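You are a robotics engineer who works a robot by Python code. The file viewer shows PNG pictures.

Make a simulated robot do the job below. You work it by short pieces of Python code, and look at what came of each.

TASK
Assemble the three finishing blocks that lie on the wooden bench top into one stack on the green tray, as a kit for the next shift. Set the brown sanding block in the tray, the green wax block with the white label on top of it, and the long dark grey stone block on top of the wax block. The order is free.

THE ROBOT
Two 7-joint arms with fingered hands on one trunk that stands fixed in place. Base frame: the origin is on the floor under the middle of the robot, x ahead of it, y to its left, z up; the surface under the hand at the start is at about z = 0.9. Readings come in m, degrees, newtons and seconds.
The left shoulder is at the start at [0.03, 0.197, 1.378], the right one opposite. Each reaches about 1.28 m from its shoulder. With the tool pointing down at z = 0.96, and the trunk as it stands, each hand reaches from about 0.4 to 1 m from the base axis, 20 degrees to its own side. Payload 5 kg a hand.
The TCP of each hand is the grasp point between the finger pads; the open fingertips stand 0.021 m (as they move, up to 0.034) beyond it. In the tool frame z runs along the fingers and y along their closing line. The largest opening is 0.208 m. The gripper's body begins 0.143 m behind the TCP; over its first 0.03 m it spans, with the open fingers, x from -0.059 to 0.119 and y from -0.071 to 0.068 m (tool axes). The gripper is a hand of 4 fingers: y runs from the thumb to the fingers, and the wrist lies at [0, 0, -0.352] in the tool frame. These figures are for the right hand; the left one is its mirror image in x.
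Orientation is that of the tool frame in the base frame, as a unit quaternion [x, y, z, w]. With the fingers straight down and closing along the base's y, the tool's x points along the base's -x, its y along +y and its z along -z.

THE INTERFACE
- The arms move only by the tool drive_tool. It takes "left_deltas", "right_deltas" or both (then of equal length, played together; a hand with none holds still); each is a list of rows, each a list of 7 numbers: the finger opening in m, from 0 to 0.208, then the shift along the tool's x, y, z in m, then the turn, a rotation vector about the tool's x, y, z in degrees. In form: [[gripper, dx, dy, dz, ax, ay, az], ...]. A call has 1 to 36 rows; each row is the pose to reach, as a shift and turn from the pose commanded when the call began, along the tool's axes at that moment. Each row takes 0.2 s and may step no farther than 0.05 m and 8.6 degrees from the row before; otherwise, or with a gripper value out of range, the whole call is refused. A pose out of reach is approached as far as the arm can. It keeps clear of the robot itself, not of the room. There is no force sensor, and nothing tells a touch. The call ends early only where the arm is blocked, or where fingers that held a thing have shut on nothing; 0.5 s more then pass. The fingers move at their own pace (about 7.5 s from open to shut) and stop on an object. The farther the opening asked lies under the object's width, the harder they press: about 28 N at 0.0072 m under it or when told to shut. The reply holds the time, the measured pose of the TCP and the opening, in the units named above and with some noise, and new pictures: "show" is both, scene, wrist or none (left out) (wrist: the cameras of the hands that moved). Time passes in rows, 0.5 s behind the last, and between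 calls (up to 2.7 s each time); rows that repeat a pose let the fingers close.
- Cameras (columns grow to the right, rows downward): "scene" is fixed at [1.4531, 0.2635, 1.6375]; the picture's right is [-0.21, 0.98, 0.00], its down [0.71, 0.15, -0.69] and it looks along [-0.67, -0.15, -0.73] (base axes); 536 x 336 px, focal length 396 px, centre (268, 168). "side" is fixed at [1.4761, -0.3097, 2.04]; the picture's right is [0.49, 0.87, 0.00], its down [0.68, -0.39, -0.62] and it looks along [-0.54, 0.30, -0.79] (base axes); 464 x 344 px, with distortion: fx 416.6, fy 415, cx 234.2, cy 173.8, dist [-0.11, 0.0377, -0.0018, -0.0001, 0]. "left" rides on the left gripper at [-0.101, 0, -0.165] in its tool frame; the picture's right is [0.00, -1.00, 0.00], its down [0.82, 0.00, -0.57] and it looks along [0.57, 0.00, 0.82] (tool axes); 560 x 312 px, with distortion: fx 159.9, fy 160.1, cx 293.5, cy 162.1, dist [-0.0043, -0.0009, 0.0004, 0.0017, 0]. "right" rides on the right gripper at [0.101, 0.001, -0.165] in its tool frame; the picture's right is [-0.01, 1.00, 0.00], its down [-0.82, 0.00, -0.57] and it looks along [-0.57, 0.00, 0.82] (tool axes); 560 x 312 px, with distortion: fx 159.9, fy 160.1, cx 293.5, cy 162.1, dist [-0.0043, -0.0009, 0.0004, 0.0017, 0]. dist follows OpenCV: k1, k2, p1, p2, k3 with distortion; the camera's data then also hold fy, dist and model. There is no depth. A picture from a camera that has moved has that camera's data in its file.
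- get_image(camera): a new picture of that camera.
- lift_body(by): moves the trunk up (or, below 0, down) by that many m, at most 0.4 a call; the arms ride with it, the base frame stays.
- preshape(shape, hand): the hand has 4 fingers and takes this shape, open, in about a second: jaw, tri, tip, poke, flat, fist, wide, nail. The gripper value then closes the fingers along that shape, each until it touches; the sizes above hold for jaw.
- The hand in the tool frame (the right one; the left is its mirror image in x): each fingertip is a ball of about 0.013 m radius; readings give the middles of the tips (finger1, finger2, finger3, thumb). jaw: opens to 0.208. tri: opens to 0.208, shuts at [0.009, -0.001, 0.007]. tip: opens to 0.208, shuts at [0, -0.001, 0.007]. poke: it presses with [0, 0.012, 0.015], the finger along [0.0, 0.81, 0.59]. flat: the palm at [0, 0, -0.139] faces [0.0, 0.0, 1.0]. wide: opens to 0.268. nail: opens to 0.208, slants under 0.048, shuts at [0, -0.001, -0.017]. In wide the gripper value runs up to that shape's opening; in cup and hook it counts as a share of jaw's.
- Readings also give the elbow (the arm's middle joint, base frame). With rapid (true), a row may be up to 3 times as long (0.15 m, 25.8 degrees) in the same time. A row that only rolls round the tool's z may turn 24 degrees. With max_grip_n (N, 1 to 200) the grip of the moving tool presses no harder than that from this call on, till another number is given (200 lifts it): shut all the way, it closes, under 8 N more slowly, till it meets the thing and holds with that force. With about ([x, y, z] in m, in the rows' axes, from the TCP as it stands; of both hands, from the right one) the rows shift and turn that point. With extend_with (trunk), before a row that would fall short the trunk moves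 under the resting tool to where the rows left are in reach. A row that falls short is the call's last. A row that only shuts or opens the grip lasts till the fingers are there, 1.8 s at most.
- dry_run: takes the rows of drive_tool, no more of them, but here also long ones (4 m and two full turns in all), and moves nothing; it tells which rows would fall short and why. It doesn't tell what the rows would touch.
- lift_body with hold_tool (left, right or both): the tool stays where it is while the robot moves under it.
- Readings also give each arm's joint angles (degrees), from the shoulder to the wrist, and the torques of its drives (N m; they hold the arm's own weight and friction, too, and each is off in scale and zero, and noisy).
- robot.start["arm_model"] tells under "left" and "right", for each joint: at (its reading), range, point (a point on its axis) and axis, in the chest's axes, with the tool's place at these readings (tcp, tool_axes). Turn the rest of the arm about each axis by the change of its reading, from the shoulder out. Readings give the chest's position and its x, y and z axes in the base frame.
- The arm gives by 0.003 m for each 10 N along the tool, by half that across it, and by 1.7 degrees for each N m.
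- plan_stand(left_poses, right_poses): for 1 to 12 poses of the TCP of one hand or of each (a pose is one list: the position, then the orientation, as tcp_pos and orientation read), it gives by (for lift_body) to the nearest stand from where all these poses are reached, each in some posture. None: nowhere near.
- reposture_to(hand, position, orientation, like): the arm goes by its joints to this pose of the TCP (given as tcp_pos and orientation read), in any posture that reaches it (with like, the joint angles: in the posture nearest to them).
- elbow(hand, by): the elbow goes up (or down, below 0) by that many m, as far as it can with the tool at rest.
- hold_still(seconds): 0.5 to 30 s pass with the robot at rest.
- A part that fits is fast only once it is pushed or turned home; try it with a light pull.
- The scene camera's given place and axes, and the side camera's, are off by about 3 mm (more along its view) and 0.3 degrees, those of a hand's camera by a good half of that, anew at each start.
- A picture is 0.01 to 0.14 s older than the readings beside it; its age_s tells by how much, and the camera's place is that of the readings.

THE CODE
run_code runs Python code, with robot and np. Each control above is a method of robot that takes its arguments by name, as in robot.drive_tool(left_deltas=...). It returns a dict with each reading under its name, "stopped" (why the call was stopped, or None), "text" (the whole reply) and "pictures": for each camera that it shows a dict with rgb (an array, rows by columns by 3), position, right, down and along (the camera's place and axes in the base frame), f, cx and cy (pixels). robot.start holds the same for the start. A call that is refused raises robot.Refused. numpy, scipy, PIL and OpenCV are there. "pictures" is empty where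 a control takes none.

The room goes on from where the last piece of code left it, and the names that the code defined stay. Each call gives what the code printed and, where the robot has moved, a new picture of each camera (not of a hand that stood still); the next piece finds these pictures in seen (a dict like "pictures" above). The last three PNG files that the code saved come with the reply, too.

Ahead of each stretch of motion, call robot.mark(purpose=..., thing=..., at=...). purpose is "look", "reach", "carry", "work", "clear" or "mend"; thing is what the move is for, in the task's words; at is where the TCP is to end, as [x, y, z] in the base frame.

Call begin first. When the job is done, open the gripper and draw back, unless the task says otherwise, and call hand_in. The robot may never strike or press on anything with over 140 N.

Request:
begin()

```text
The code runs in /workdir/runs/start0.
t: 0.0
left_tcp_pos: [0.715, 0.3918, 1.1977]
left_orientation: [0.0, 1.0, -0.001, -0.001]
left_width: 0.2078
left_shape: jaw
left_fingertips: [[-0.0366, 0.117, 0.0084], [0.0003, 0.1163, 0.0077], [0.0366, 0.1167, 0.0087], [-0.0004, -0.1197, 0.0059]]
left_joint angles: [3.6, 30.1, -9.4, 86.9, -17.2, 60.2, 86.6]
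left_joint torques: [-13.98, -44.03, 7.67, -17.88, 0.26, -0.03, 0.17]
left_elbow: [0.3057, 0.3529, 1.7388]
right_tcp_pos: [0.7495, -0.1634, 1.1014]
right_orientation: [0.001, 1.0, 0.0, -0.001]
right_width: 0.2076
right_shape: jaw
right_fingertips: [[0.0368, 0.1153, 0.0093], [0.0003, 0.1158, 0.009], [-0.037, 0.1161, 0.0096], [0.0004, -0.1178, 0.0062]]
right_joint angles: [-13.6, 43.3, -13.4, 88.7, -14.1, 50.8, -77.1]
right_joint torques: [-16.96, -50.15, 3.9, -19.01, 0.05, 0.47, -0.19]
right_elbow: [0.3806, -0.2358, 1.7033]
trunk travel left (down, up): [-0.23, 0.26]
chest position: [0.0068, 0.0006, 1.3787]
chest axes: [[1.0, -0.0002, -0.0044], [0.0002, 1.0, -0.0009], [0.0044, 0.0009, 1.0]]
at 0 s; pictures: scene, right, left, side
```

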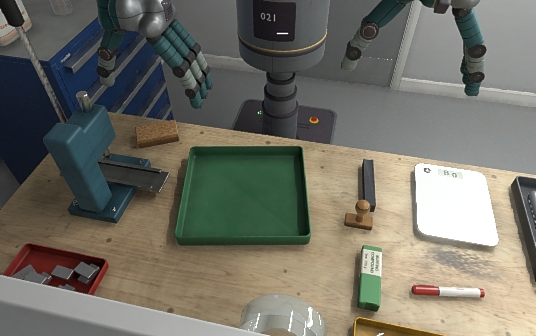

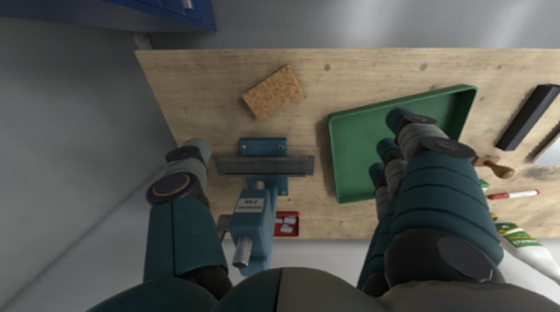

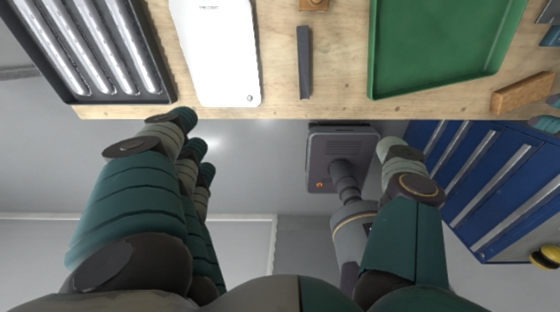

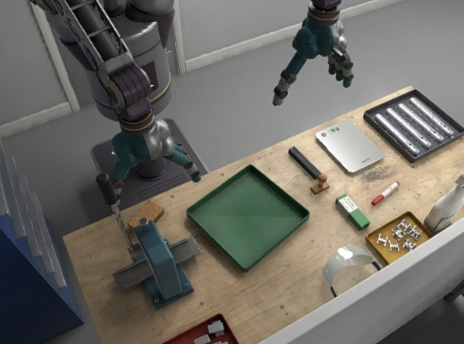

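```python
from PIL import Image
import cv2
print(robot.start.keys())
P=robot.start['pictures']
for k,v in P.items():
    print(k,{a:b for a,b in v.items() if a!='rgb'})
def save(img,name,s=3,box=None):
    im=Image.fromarray(np.asarray(img).astype(np.uint8))
    if box: im=im.crop(box)
    im=im.resize((int(im.width*s),int(im.height*s)),Image.BICUBIC); im.save(name)
save(P['scene']['rgb'],'scene.png',3)
save(P['side']['rgb'],'side.png',3)
save(P['right']['rgb'],'right.png',3)
print(robot.start['arm_model'])
```

```text
dict_keys(['stopped', 'text', 't', 'left_tcp_pos', 'left_orientation', 'left_width', 'left_shape', 'left_fingertips', 'left_joint angles', 'left_joint torques', 'left_elbow', 'right_tcp_pos', 'right_orientation', 'right_width', 'right_shape', 'right_fingertips', 'right_joint angles', 'right_joint torques', 'right_elbow', 'trunk travel left (down, up)', 'chest position', 'chest axes', 'pictures', 'arm_model'])
scene {'position': array([1.4531, 0.2635, 1.6375]), 'right': array([-0.2111,  0.9775,  0.    ]), 'down': array([ 0.7095,  0.1532, -0.6879]), 'along': array([-0.6724, -0.1452, -0.7258]), 'f': 396.4, 'cx': 268.0, 'cy': 168.0, 'age_s': 0.088}
right {'position': array([ 0.6483, -0.1632,  1.2664]), 'right': array([ 2.6e-03,  1.0e+00, -5.0e-04]), 'down': array([ 0.8213, -0.0019,  0.5706]), 'along': array([ 0.5706, -0.0019, -0.8213]), 'f': 159.9, 'cx': 293.5, 'cy': 162.1, 'fy': 160.1, 'dist': array([-0.0043, -0.0009,  0.0004,  0.0017,  0.    ]), 'model': 'radial', 'age_s': 0.034}
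left {'position': array([0.8166, 0.3937, 1.364 ]), 'right': array([ 0.0039, -1.    ,  0.0012]), 'down': array([-0.8205, -0.0025,  0.5716]), 'along': array([-0.5716, -0.0032, -0.8205]), 'f': 159.9, 'cx': 293.5, 'cy': 162.1, 'fy': 160.1, 'dist': array([-0.0043, -0.0009,  0.0004,  0.0017,  0.    ]), 'model': 'radial', 'age_s': 0.03}
side {'position': array([ 1.4761, -0.3097,  2.04  ]), 'right': array([0.492 , 0.8706, 0.    ]), 'down': array([ 0.6839, -0.3865, -0.6188]), 'along': array([-0.5387,  0.3045, -0.7855]), 'f': 416.6, 'cx': 234.2, 'cy': 173.8, 'fy': 415.0, 'dist': array([-1.10e-01,  3.77e-02, -1.80e-03, -1.00e-04,  0.00e+00]), 'model': 'radial', 'age_s': 0.066}
{'left': {'at': [3.61, 30.09, -9.37, 86.87, -17.25, 60.18, 86.6], 'range': [[-129.0, 129.0], [-84.0, 118.0], [-147.0, 147.0], [2.0, 147.0], [-164.0, 164.0], [-115.0, 115.0], [-172.0, 172.0]], 'point': [[0.0246, 0.1348, -0.1653], [0.0239, 0.1957, 0.002], [0.0952, 0.2424, 0.1175], [0.2979, 0.3529, 0.3638], [0.4403, 0.3742, 0.3304], [0.7015, 0.3897, 0.1831], [0.7021, 0.3898, 0.1131]], 'axis': [[-0.0042, 0.3421, 0.9397], [-0.0615, 0.9378, -0.3417], [-0.4968, -0.3257, -0.8044], [-0.2015, 0.9449, -0.2581], [-0.87, -0.0517, 0.4903], [-0.0591, 0.9983, 0.0004], [-0.008, -0.0008, 1.0]], 'slides': [False, False, False, False, False, False, False], 'tcp': [0.7043, 0.39, -0.169], 'tool_axes': [[-1.0, 0.0002, -0.008], [0.0002, 1.0, 0.0008], [0.008, 0.0008, -1.0]]}, 'right': {'at': [-13.64, 43.3, -13.36, 88.66, -14.11, 50.82, -77.14], 'range': [[-129.0, 129.0], [-84.0, 118.0], [-147.0, 147.0], [2.0, 147.0], [-164.0, 164.0], [-115.0, 115.0], [-172.0, 172.0]], 'point': [[0.0246, -0.1369, -0.1655], [0.0239, -0.1981, 0.0017], [0.119, -0.2122, 0.1082], [0.3732, -0.2375, 0.3289], [0.5086, -0.2175, 0.2732], [0.737, -0.1655, 0.0853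], [0.7376, -0.1654, 0.0153]], 'axis': [[0.0042, 0.3437, -0.9391], [-0.2373, 0.9126, 0.333], [0.6631, -0.0983, 0.742], [-0.0669, 0.9796, 0.1896], [0.7608, 0.173, -0.6255], [-0.2223, 0.975, -0.0007], [0.0079, 0.0011, -1.0]], 'slides': [False, False, False, False, False, False, False], 'tcp': [0.7398, -0.1651, -0.2668], 'tool_axes': [[-1.0, 0.0002, -0.0079], [0.0002, 1.0, 0.0011], [0.0079, 0.0011, -1.0]]}}
at 0 s; pictures: scene.png, side.png, right.png
```

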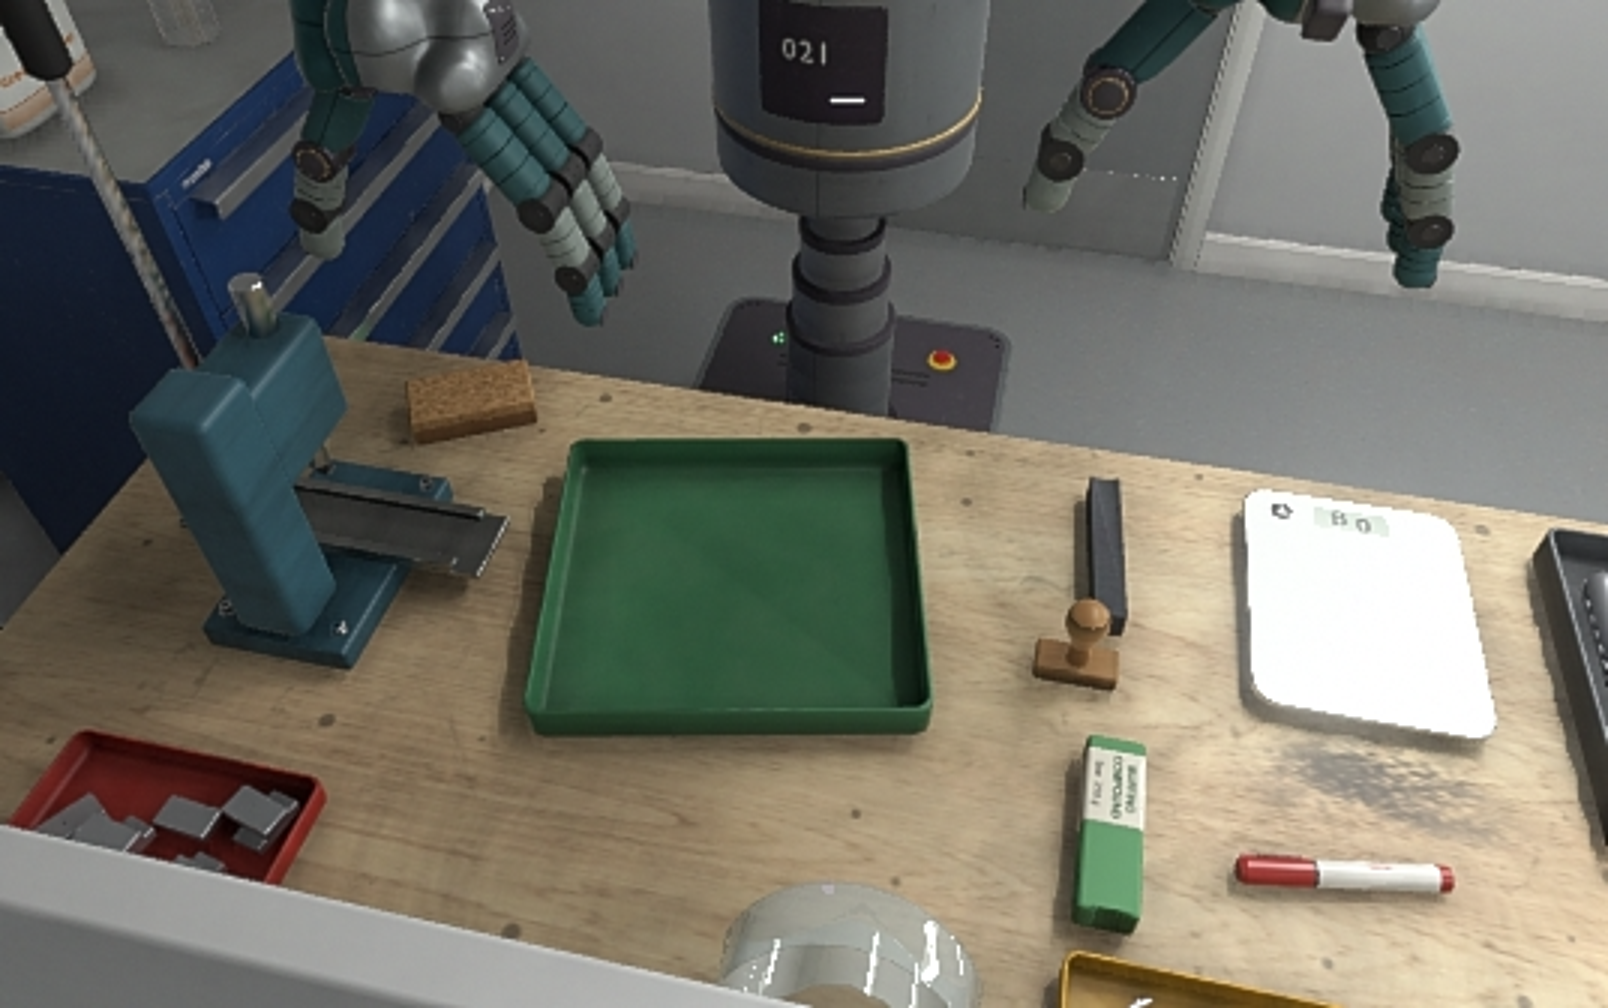

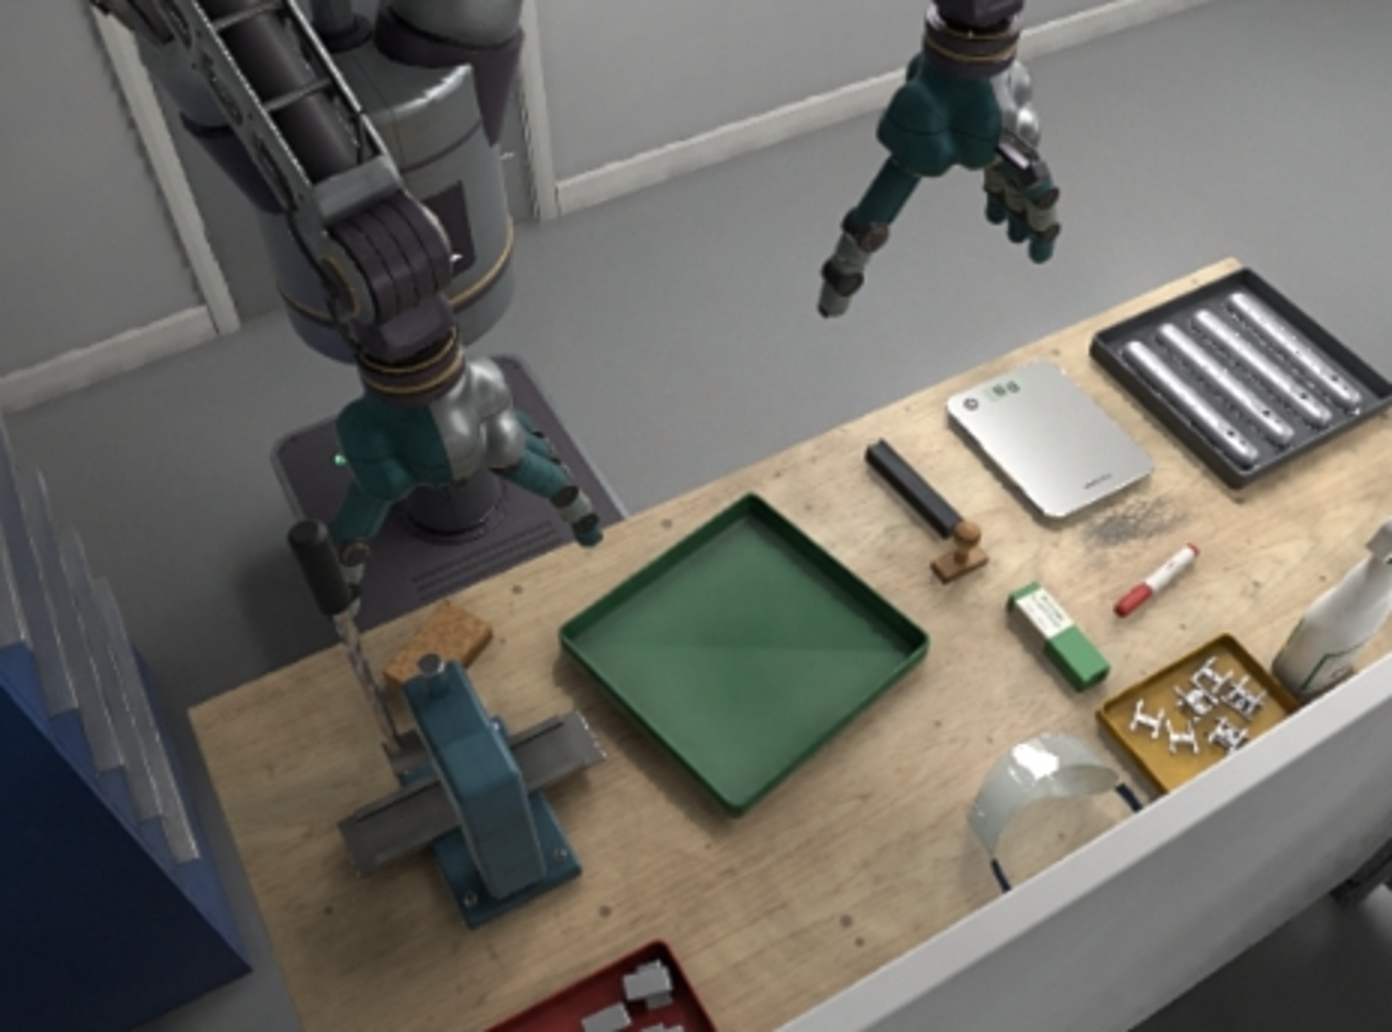

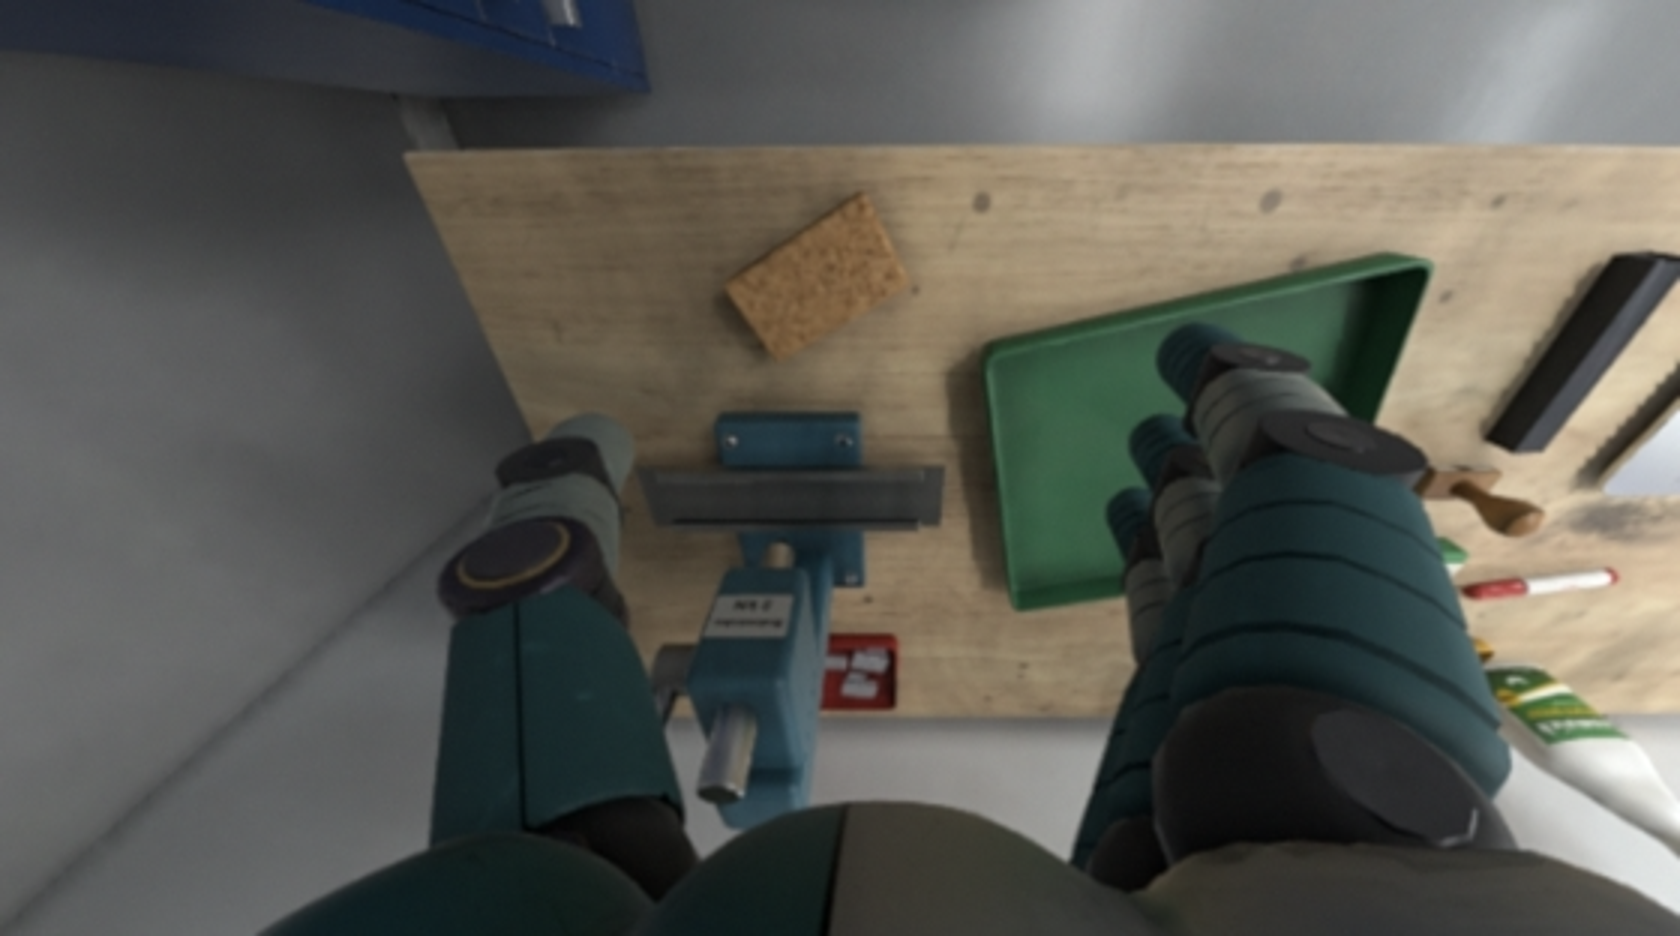

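```python
def avg(cam,n=6):
    ims=[]
    for i in range(n):
        r=robot.get_image(camera=cam); p=r['pictures'][cam]; ims.append(p['rgb'].astype(float))
    p=dict(p); p['rgb']=np.mean(ims,0); return p
A={c:avg(c) for c in ['scene','side','left','right']}
from PIL import ImageDraw
def crop(p,box,s=10,grid=5,gamma=1.0):
    arr=(255*(np.clip(p['rgb'],0,255)/255)**gamma).astype(np.uint8)
    im=Image.fromarray(arr).crop(box)
    im=im.resize((im.width*s,im.height*s),Image.BICUBIC)
    d=ImageDraw.Draw(im)
    for u in range(box[0],box[2]):
        if u%(grid*2)==0:
            d.line([((u-box[0])*s,0),((u-box[0])*s,8)],fill='yellow'); d.text(((u-box[0])*s+2,8),str(u),fill='yellow')
    for v in range(box[1],box[3]):
        if v%(grid*2)==0:
            d.line([(0,(v-box[1])*s),(8,(v-box[1])*s)],fill='yellow'); d.text((10,(v-box[1])*s-4),str(v),fill='yellow')
    return im
def hcat(ims,name):
    W=sum(i.width for i in ims);H=max(i.height for i in ims)
    o=Image.new('RGB',(W,H));x=0
    for i in ims:o.paste(i,(x,0));x+=i.width
    o.save(name)
hcat([crop(A['scene'],(125,105,190,160)),crop(A['side'],(115,190,175,240)),crop(A['right'],(235,55,310,130),8)],'a.png')
hcat([crop(A['scene'],(335,150,395,240),8),crop(A['side'],(280,135,340,205),9),crop(A['left'],(280,0,340,110),7)],'b.png')
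hcat([crop(A['scene'],(340,235,400,325),9),crop(A['side'],(325,185,385,245),12)],'c.png')
print(robot.get_image(camera='left')['t'])
for k,v in A.items():
    print(k,{a:b for a,b in v.items() if a!='rgb'})
```

```text
Traceback (most recent call last):
  File "code2", line 29, in <module>
    print(robot.get_image(camera='left')['t'])
          ~~~~~~~~~~~~~~~~~~~~~~~~~~~~~~^^^^^
KeyError: 't'
at 0 s; pictures: a.png, b.png, c.png
```

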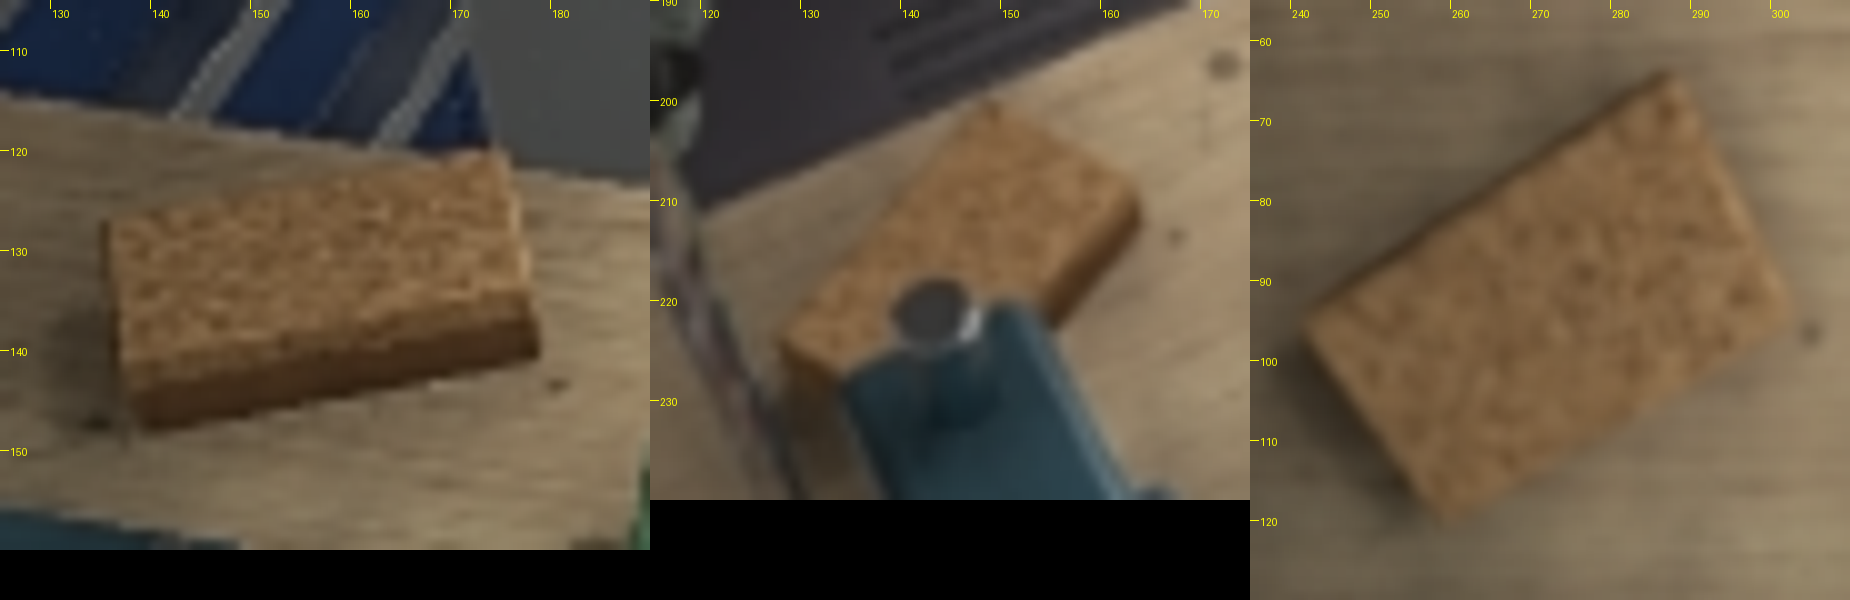

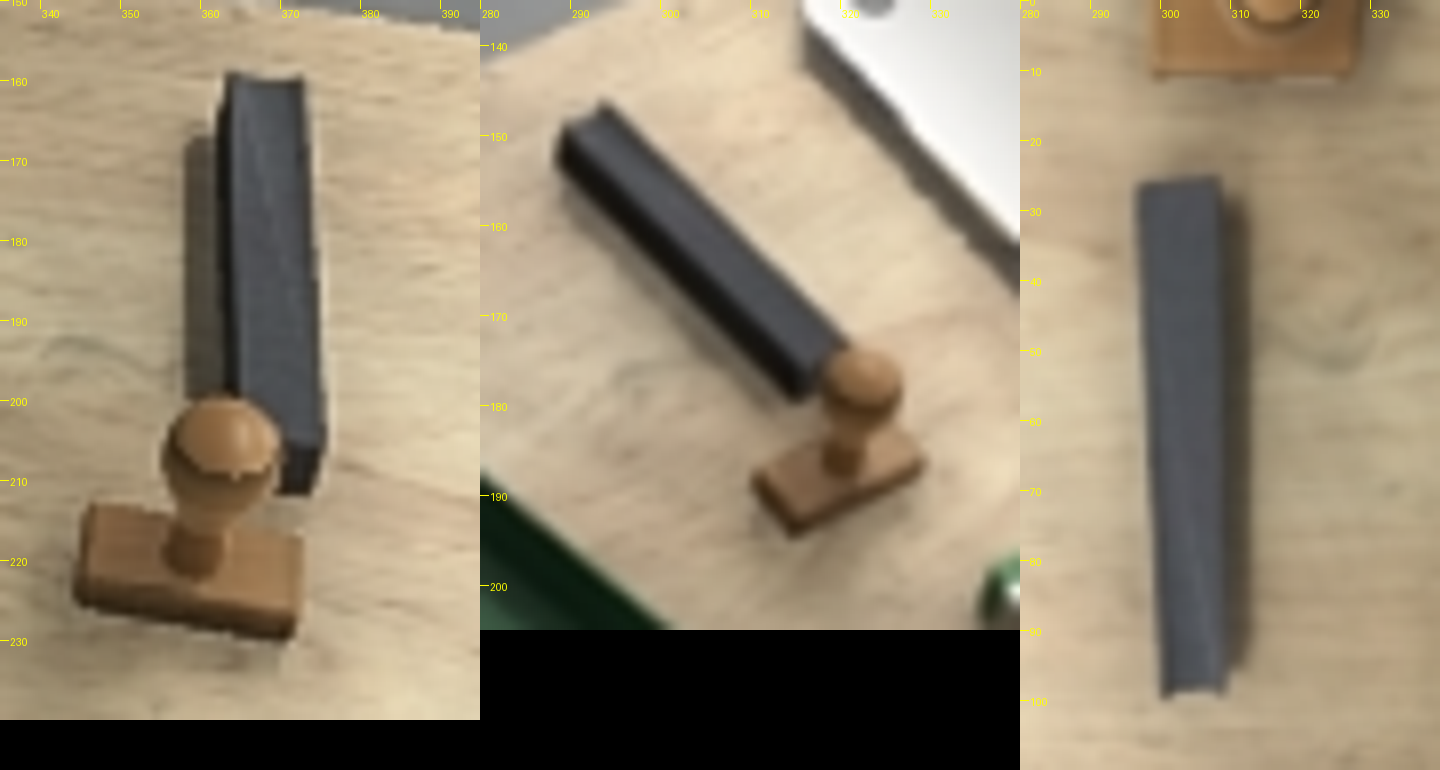

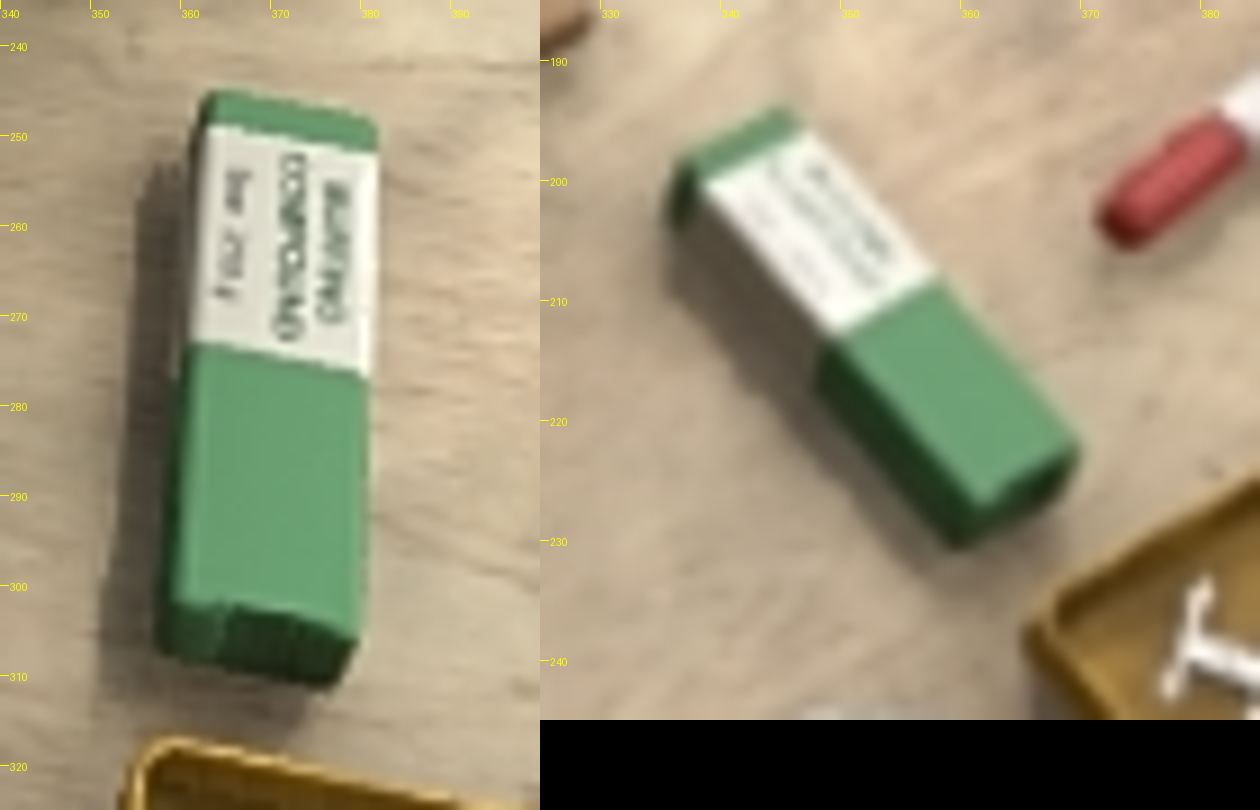

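```python
from scipy.spatial.transform import Rotation as Rot, Slerp
from scipy.optimize import least_squares
def Kd(p):
    K=np.array([[p['f'],0,p['cx']],[0,p.get('fy',p['f']),p['cy']],[0,0,1.]])
    return K,np.array(p.get('dist',np.zeros(5)),float)
def Rc(p): return np.array([p['right'],p['down'],p['along']],float)
def ray(p,uv):
    K,d=Kd(p); n=cv2.undistortPoints(np.array([[uv]],float),K,d)[0,0]
    v=Rc(p).T@np.array([n[0],n[1],1]); return np.array(p['position'],float),v/np.linalg.norm(v)
def proj(p,X):
    K,d=Kd(p); X=np.atleast_2d(X); c=(X-p['position'])@Rc(p).T
    return cv2.projectPoints(c,np.zeros(3),np.zeros(3),K,d)[0][:,0]
def onz(p,uv,z):
    o,v=ray(p,uv); return o+v*(z-o[2])/v[2]
def tri(obs):
    M=np.zeros((3,3));b=np.zeros(3)
    for p,uv in obs:
        o,v=ray(p,uv);Q=np.eye(3)-np.outer(v,v);M+=Q;b+=Q@o
    X=np.linalg.solve(M,b)
    return X.round(4),[ (proj(p,X)[0]-uv).round(1).tolist() for p,uv in obs]
np.set_printoptions(precision=4,suppress=True)
S,D,L,R=A['scene'],A['side'],A['left'],A['right']
print('knot1',tri([(S,(201.8,132.8)),(D,(172.3,196.6)),(R,(327.3,67.5))]))
print('knot2',tri([(S,(180.7,143.5)),(D,(167.7,213.7)),(R,(305,96.5))]))
print('knot3',tri([(S,(268.2,142.6)),(D,(222.3,174.6)),(R,(423.7,67))]))
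print('knot4',tri([(S,(108.8,240)),(D,(201.7,303.8)),(R,(289.3,199.8))]))
print('cork',tri([(S,(175,120)),(D,(149,200)),(R,(287.5,64.5))]))
print('cork',tri([(S,(178,135)),(D,(163.8,209)),(R,(302.5,94))]))
print('cork',tri([(S,(135.3,127)),(D,(128,223.3)),(R,(242,95.5))]))
print('cork',tri([(S,(137.3,142.5)),(R,(260,120.5))]))
print('stone',tri([(S,(363.3,159)),(D,(289.3,148.6)),(L,(309.3,99))]))
print('stone',tri([(S,(373,159.7)),(D,(294,146)),(L,(300,99.5))]))
print('stone',tri([(S,(375.7,205)),(L,(296.5,26))]))
print('wax',tri([(S,(363,249)),(D,(338.5,200))]))
print('wax',tri([(S,(382,252)),(D,(347.5,195.7))]))
print('wax',tri([(S,(361.5,273)),(D,(349.7,213))]))
print('wax',tri([(S,(381,276.8)),(D,(358.5,208))]))
print('wax',tri([(S,(379.7,306)),(D,(370,222))]))
print('wax',tri([(S,(359.7,302)),(D,(361,227.3))]))
print('tray',tri([(S,(190.5,146.7)),(D,(186.7,211)),(R,(328.5,116))]))
print('tray',tri([(S,(302.5,146.7)),(D,(250.3,164.3)),(R,(477,87))]))
print('tray',tri([(S,(310,236)),(D,(309.3,212.5))]))
print('tray',tri([(S,(176,236.7)),(D,(246,269.5)),(R,(338.5,203))]))
print('stamp knob',tri([(S,(362.6,206)),(D,(322.3,178)),(R,(507,172))]))
print('ram top',tri([(S,(82.5,95)),(D,(143.3,221.3)),(R,(240,264))]))
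print('handle bottom',tri([(S,(17,25)),(D,(111.5,202))]))
save(A['left']['rgb'],'left.png',3)
```

```text
knot1 (array([ 0.675 , -0.0956,  0.8976]), [[-0.4, 0.2], [-0.0, -0.2], [0.4, -0.2]])
knot2 (array([ 0.7298, -0.1375,  0.898 ]), [[-0.4, 0.3], [-0.2, -0.3], [0.5, -0.1]])
knot3 (array([0.6746, 0.0956, 0.8975]), [[-0.1, 0.2], [-0.0, -0.2], [0.1, -0.0]])
knot4 (array([ 1.0564, -0.1785,  0.8997]), [[-0.1, 0.4], [-0.2, -0.3], [0.0, 0.1]])
cork (array([ 0.6682, -0.1734,  0.9245]), [[-0.4, 0.3], [-0.2, -0.3], [0.7, -0.1]])
cork (array([ 0.7206, -0.1445,  0.9193]), [[-0.2, 0.4], [-0.3, -0.3], [0.4, 0.1]])
cork (array([ 0.7212, -0.2663,  0.9273]), [[-0.1, 0.1], [-0.2, -0.1], [0.4, 0.1]])
cork (array([ 0.7739, -0.2373,  0.9236]), [[-0.3, -0.1], [0.3, -0.1]])
stone (array([0.7115, 0.3505, 0.9262]), [[0.3, -0.3], [0.4, 0.5], [0.3, 0.6]])
stone (array([0.7091, 0.3742, 0.9254]), [[0.0, -0.0], [0.7, 0.4], [0.6, 0.9]])
stone (array([0.8591, 0.3858, 0.9299]), [[0.8, 0.2], [0.8, 0.2]])
wax (array([0.9774, 0.3629, 0.9273]), [[0.4, -0.7], [0.1, 0.5]])
wax (array([0.9769, 0.4012, 0.9262]), [[0.1, -0.2], [0.0, 0.1]])
wax (array([1.0357, 0.362 , 0.9296]), [[0.2, -0.4], [0.1, 0.2]])
wax (array([1.0345, 0.4002, 0.9277]), [[0.3, -0.5], [0.1, 0.3]])
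wax (array([1.0936, 0.3996, 0.9247]), [[0.3, -0.7], [0.1, 0.4]])
wax (array([1.0935, 0.3627, 0.9237]), [[0.2, -0.5], [0.1, 0.3]])
tray (array([ 0.7662, -0.0877,  0.9272]), [[1.1, 1.0], [-1.4, -0.6], [0.2, 1.2]])
tray (array([0.7049, 0.1918, 0.9294]), [[-0.6, 0.2], [0.4, -0.3], [0.1, -0.4]])
tray (array([0.9694, 0.2511, 0.9278]), [[0.3, -0.6], [0.1, 0.4]])
tray (array([ 1.0371, -0.0244,  0.9309]), [[0.0, 1.0], [-0.6, -0.6], [0.1, 0.2]])
stamp knob (array([0.892 , 0.3531, 0.9603]), [[0.8, -0.3], [-0.1, -0.5], [-2.0, 0.2]])
ram top (array([ 0.8942, -0.2389,  1.1625]), [[-0.9, -0.3], [0.2, -0.2], [0.7, -0.9]])
handle bottom (array([ 0.9147, -0.2927,  1.3129]), [[-0.3, 0.5], [0.0, -0.5]])
at 0 s; pictures: left.png
```

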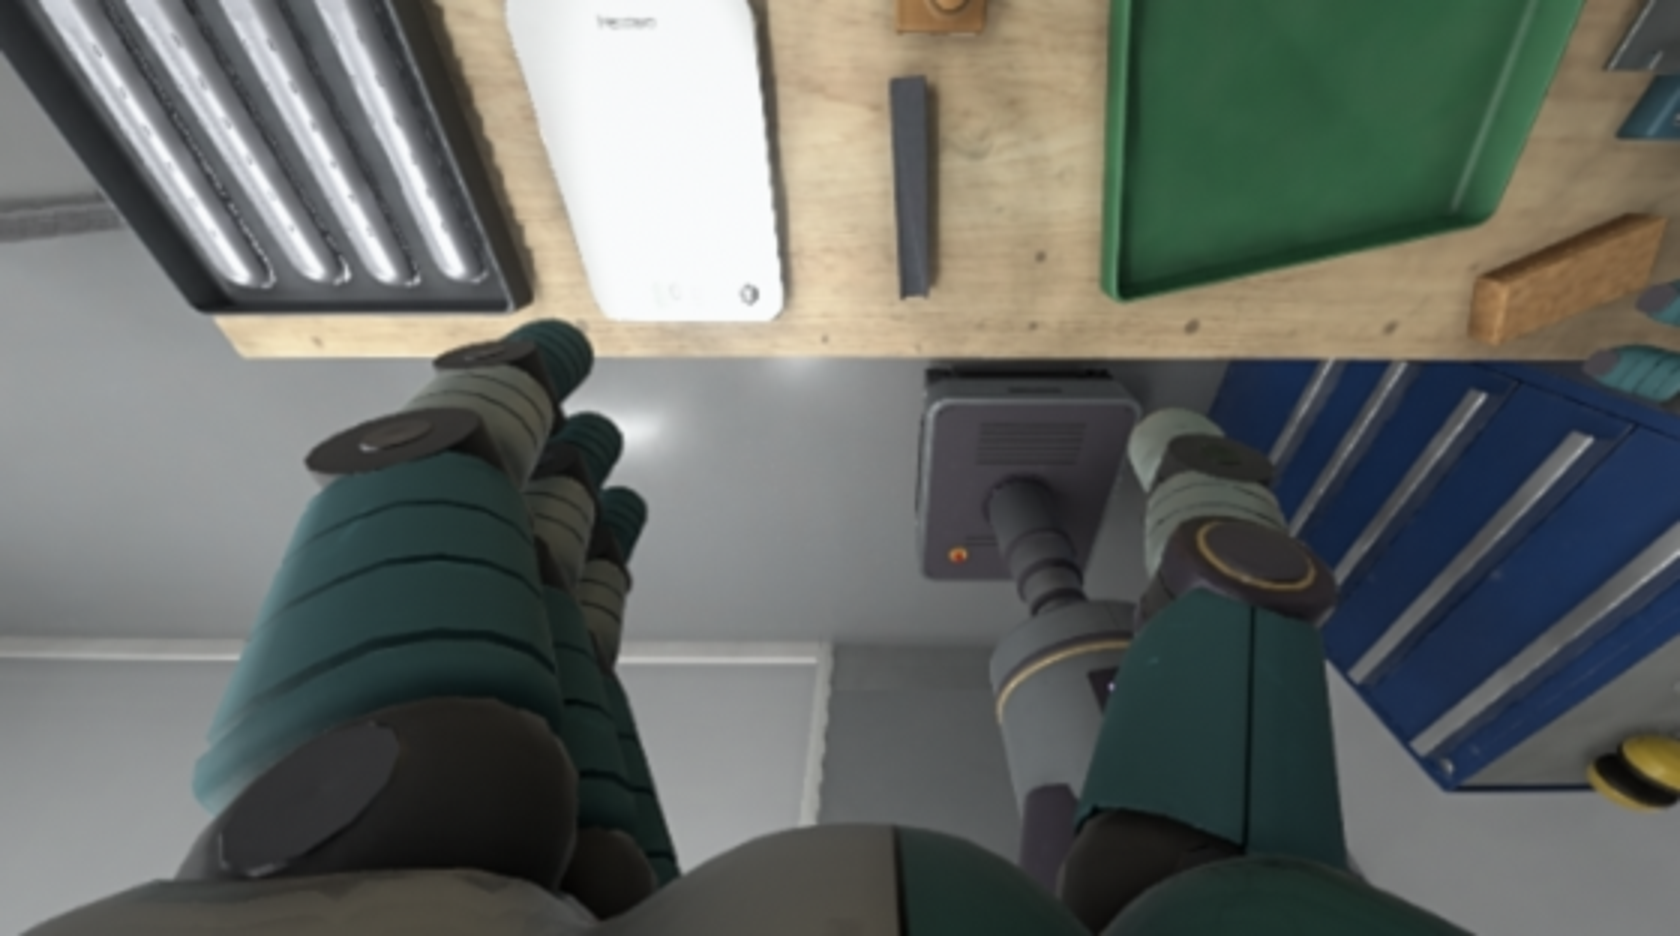

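```python
print('press base near corner',tri([(S,(149,159.5)),(R,(286.5,140))]), onz(R,(239,140),0.915))
print('press plate',tri([(S,(170,172.5)),(D,(193,236.5)),(R,(315,156))]))
print('press head near top',tri([(S,(104,106)),(D,(153,220.5)),(R,(264,225))]))
print('press head near bottom',tri([(S,(115.5,135)),(R,(268,190))]))
print('marker',tri([(S,(413,290)),(D,(373,203.5))]),tri([(S,(484,293)),(D,(398.5,183))]))
print('yellow corner',tri([(S,(356,318)),(D,(366,237.5))]))
print('scale',tri([(S,(416,164)),(D,(316,133.5)),(L,(260,106))]))
print('bottle',onz(D,(436,222),0.9),onz(R,(510,228),0.9))
print('visor',onz(D,(347,247),0.96),tri([(S,(277,295)),(D,(342,247))]))
print('bench far',onz(R,(330,239),0.9),'near',onz(R,(330,48),0.9))
def boxpts(c,yaw,dims,z0):
    a=np.radians(yaw);u=np.array([np.cos(a),np.sin(a),0]);v=np.array([-np.sin(a),np.cos(a),0])
    return np.array([[c[0],c[1],z0+k*dims[2]]+i*u*dims[0]/2+j*v*dims[1]/2 for k in (0,1) for i,j in ((-1,-1),(1,-1),(1,1),(-1,1))])
E=[(0,1),(1,2),(2,3),(3,0),(4,5),(5,6),(6,7),(7,4),(0,4),(1,5),(2,6),(3,7)]
def over(p,boxes,pad=10,size=560,gamma=0.8):
    uv=np.vstack([proj(p,b) for b in boxes]);H,W=p['rgb'].shape[:2]
    box=(max(0,int(uv[:,0].min()-pad)),max(0,int(uv[:,1].min()-pad)),min(W,int(uv[:,0].max()+pad)),min(H,int(uv[:,1].max()+pad)))
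    s=max(1,int(size/max(box[2]-box[0],box[3]-box[1])))
    im=crop(p,box,s,gamma=gamma);d=ImageDraw.Draw(im)
    for b in boxes:
        q=(proj(p,b)-box[:2])*s
        for i,j in E:d.line([tuple(q[i]),tuple(q[j])],fill='cyan')
    return im
cork=boxpts((0.721,-0.2055),-60.5,(0.108,0.061,0.026),0.898)
stone=boxpts((0.784,0.368),4.2,(0.15,0.025,0.027),0.899)
wax=boxpts((1.031,0.3815),-0.5,(0.128,0.039,0.028),0.899)
hcat([over(S,[cork],size=450),over(D,[cork],size=450),over(R,[cork],size=450),over(L,[cork],size=450)],'a.png')
hcat([over(S,[stone]),over(D,[stone]),over(L,[stone]),over(R,[stone])],'b.png')
hcat([over(S,[wax]),over(D,[wax])],'c.png')
R0=Rot.from_quat([0,1,0,0])
def ori(yaw,tilt=0): # tilt: fingers lean outward (+x after yaw)
    return Rot.from_euler('z',yaw,degrees=True)*Rot.from_euler('y',-tilt,degrees=True)*R0
cmd={h:(np.array(robot.start[h+'_tcp_pos']),R0) for h in ('left','right')}
def row(h,p,r,g):
    p0,r0=cmd[h]; return [float(g)]+r0.inv().apply(np.array(p)-p0).tolist()+np.degrees((r0.inv()*r).as_rotvec()).tolist()
for t in (0,12,16,20,24):
    print(t,robot.dry_run(left_deltas=[row('left',(1.0,0.3815,1.0),ori(0,t),0.07),row('left',(1.03,0.3815,0.922),ori(0,t),0.07)])['text'])
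print(robot.dry_run(right_deltas=[row('right',(0.721,-0.2055,1.0),ori(-60.5),0.09),row('right',(0.721,-0.2055,0.923),ori(-60.5),0.09),row('right',(0.721,-0.2,1.0),ori(-60.5),0.09),row('right',(0.85,0.078,0.99),ori(12.7),0.09),row('right',(0.85,0.078,0.925),ori(12.7),0.09)])['text'])
```

```text
press base near corner (array([ 0.824 , -0.1812,  0.921 ]), [[0.2, -0.0], [-0.2, 0.1]]) [ 0.8264 -0.2972  0.915 ]
press plate (array([ 0.8639, -0.1088,  0.9294]), [[-0.5, 0.4], [-0.3, -0.3], [0.6, -0.0]])
press head near top (array([ 0.8732, -0.2126,  1.1187]), [[1.3, 1.5], [-0.3, -0.7], [-1.6, 1.5]])
press head near bottom (array([ 0.872 , -0.2139,  1.04  ]), [[-0.1, -0.0], [0.1, -0.0]])
marker (array([1.0378, 0.4663, 0.908 ]), [[0.4, -0.8], [0.1, 0.5]]) (array([1.0171, 0.6003, 0.9105]), [[0.3, -0.5], [0.0, 0.3]])
yellow corner (array([1.1254, 0.3578, 0.917 ]), [[-0.3, 0.8], [-0.1, -0.5]])
scale (array([0.6923, 0.4836, 0.9186]), [[0.7, -0.6], [0.0, 0.5], [0.3, 0.1]])
bottle [1.1951 0.6074 0.9   ] [1.22   0.6861 0.9   ]
visor [1.1367 0.2616 0.96  ] (array([1.1533, 0.2162, 1.0187]), [[1.3, -3.0], [0.6, 1.8]])
bench far [ 1.2947 -0.0126  0.9   ] near [ 0.6436 -0.0954  0.9   ]
0 left hand would fall short: row 1, 2 (row 1: the arm is stretched; short by 0.075 m and 0.0 degrees; no clear posture reaches the last pose from here; it does with the tool turned by [0.0, -30.0, 0.0] degrees about the base axes; with extend_with the robot looks for a place from which the rows are in reach)
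left fingertips at the last pose, as now bent (base frame): [[1.066, 0.498, 0.917], [1.029, 0.498, 0.917], [0.992, 0.498, 0.917], [1.029, 0.261, 0.919]]
12 left hand would fall short: row 2 (row 2: the arm is stretched; short by 0.058 m and 0.0 degrees; no clear posture reaches the last pose from here; it does with the tool turned by [21.0, -21.0, 4.0] degrees about the base axes; with extend_with the robot looks for a place from which the rows are in reach)
left fingertips at the last pose, as now bent (base frame): [[1.067, 0.498, 0.925], [1.03, 0.498, 0.917], [0.994, 0.498, 0.909], [1.03, 0.261, 0.919]]
16 left hand would fall short: row 2 (row 2: the arm is stretched; short by 0.006 m and 0.0 degrees; the last pose is in reach with the trunk moved by -0.05 m; with extend_with the robot looks for a place from which the rows are in reach)
left fingertips at the last pose, as now bent (base frame): [[1.067, 0.498, 0.927], [1.031, 0.498, 0.917], [0.995, 0.498, 0.907], [1.03, 0.261, 0.919]]
20 every row is in reach
left fingertips at the last pose, as now bent (base frame): [[1.066, 0.498, 0.93], [1.032, 0.498, 0.917], [0.997, 0.498, 0.905], [1.031, 0.261, 0.919]]
24 every row is in reach
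left fingertips at the last pose, as now bent (base frame): [[1.066, 0.498, 0.933], [1.032, 0.498, 0.918], [0.998, 0.498, 0.903], [1.031, 0.261, 0.919]]
every row is in reach
right fingertips at the last pose, as now bent (base frame): [[0.787, 0.182, 0.918], [0.823, 0.19, 0.918], [0.86, 0.199, 0.918], [0.875, -0.039, 0.921]]
at 0 s; pictures: scene, side, a.png, b.png, c.png
```

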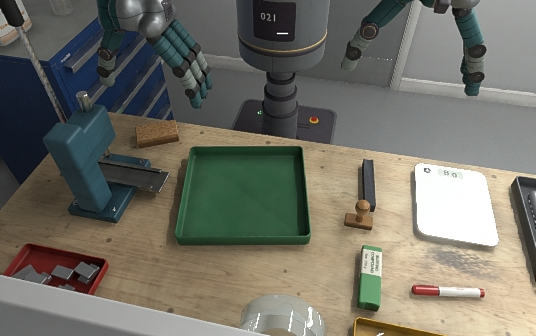

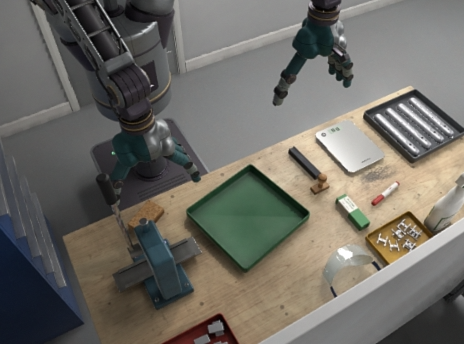

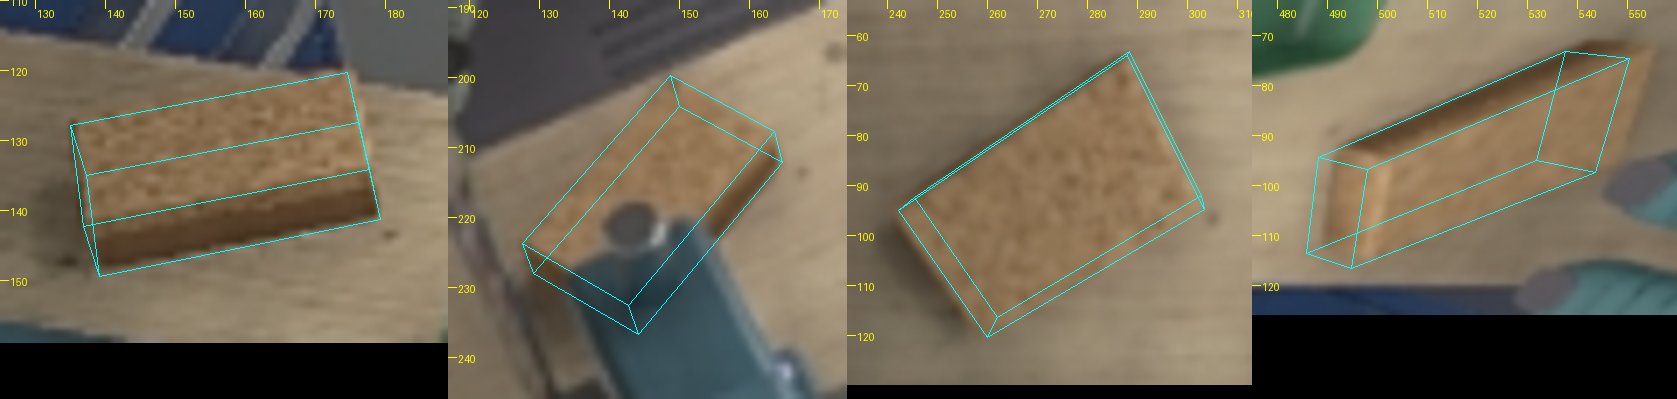

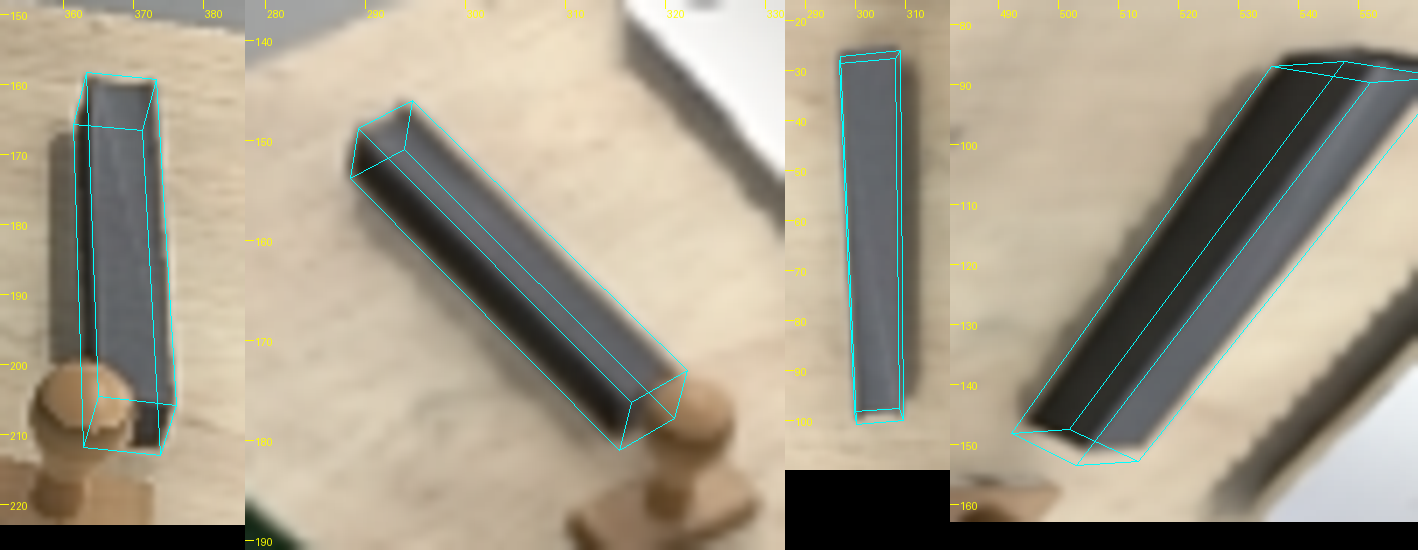

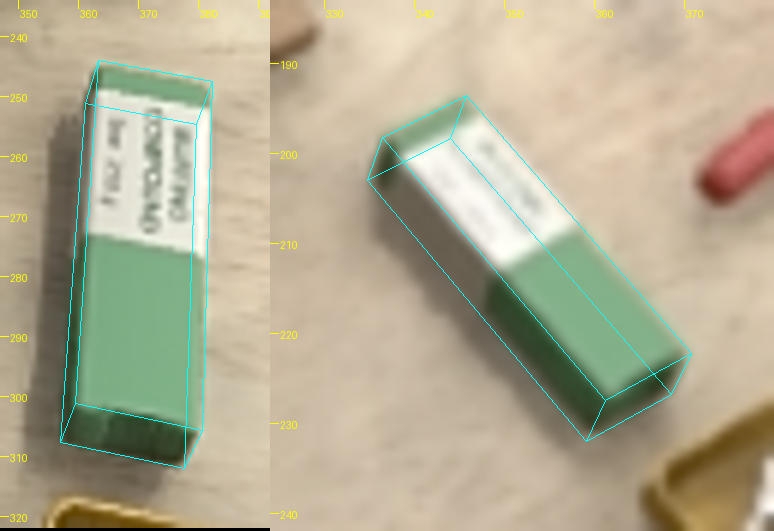

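```python
from scipy.interpolate import CubicHermiteSpline, PchipInterpolator
state={h:np.r_[cmd[h][0],0,0] for h in cmd}   # x,y,z,yaw,tilt
def path(h,wps):
    # wps: list of (row index, (x,y,z,yaw,tilt)); monotone smooth spline, at rest at both ends
    t=np.array([0]+[w[0] for w in wps],float);Y=np.array([state[h]]+[w[1] for w in wps],float)
    dY=PchipInterpolator(t,Y).derivative()(t);dY[0]=0;dY[-1]=0
    return CubicHermiteSpline(t,Y,dY)(np.arange(1,int(t[-1])+1))
def mkrows(h,Q,g):
    G=np.broadcast_to(g,(len(Q),))
    return [row(h,q[:3],ori(q[3],q[4]),gg) for q,gg in zip(Q,G)]
last=None
def report(r,h):
    print('t',r['t'],'stopped',r['stopped'])
    for k in ('tcp_pos','orientation','width','fingertips','joint angles','joint torques'): print(' ',k,r[h+'_'+k])
    print('  chest',r['chest position'],'cmd',state[h],'rot err',np.degrees((Rot.from_quat(r[h+'_orientation'])*cmd[h][1].inv()).as_rotvec()))
def run(h,Q,g,**kw):
    global last
    r=robot.drive_tool(**{h+'_deltas':mkrows(h,Q,g)},**kw)
    state[h]=np.array(Q[-1],float);cmd[h]=(state[h][:3].copy(),ori(*state[h][3:]))
    last=r;report(r,h)
    if r['stopped']: print(r['text'])
    return r
def dry(h,Q,g): print(robot.dry_run(**{h+'_deltas':mkrows(h,Q,g)})['text'])
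Q=path('right',[(20,(0.721,-0.2055,0.985,-60.5,0))])
dry('right',Q,0.09)
robot.mark(purpose='reach',thing='brown sanding block',at=[0.721,-0.2055,0.935])
r=run('right',Q,0.09)
```

```text
every row is in reach
right fingertips at the last pose, as now bent (base frame): [[0.803, -0.117, 0.978], [0.821, -0.149, 0.978], [0.839, -0.181, 0.978], [0.616, -0.265, 0.981]]
t 5.1 stopped None
  tcp_pos [0.7205, -0.207, 0.9878]
  orientation [0.503, 0.864, -0.001, 0.0]
  width 0.09
  fingertips [[0.0367, 0.0581, 0.0093], [0.0, 0.0587, 0.0089], [-0.0371, 0.0584, 0.0091], [0.0001, -0.0606, 0.0051]]
  joint angles [-16.9, 50.5, -26.7, 95.0, 0.4, 37.2, -30.7]
  joint torques [-16.47, -49.2, -0.06, -15.38, -0.12, 0.42, -0.21]
  chest [0.0068, 0.0005, 1.3787] cmd [  0.721   -0.2055   0.985  -60.5      0.    ] rot err [-0.099   0.0577  0.0861]
at 5 s; pictures: scene, right, side
```

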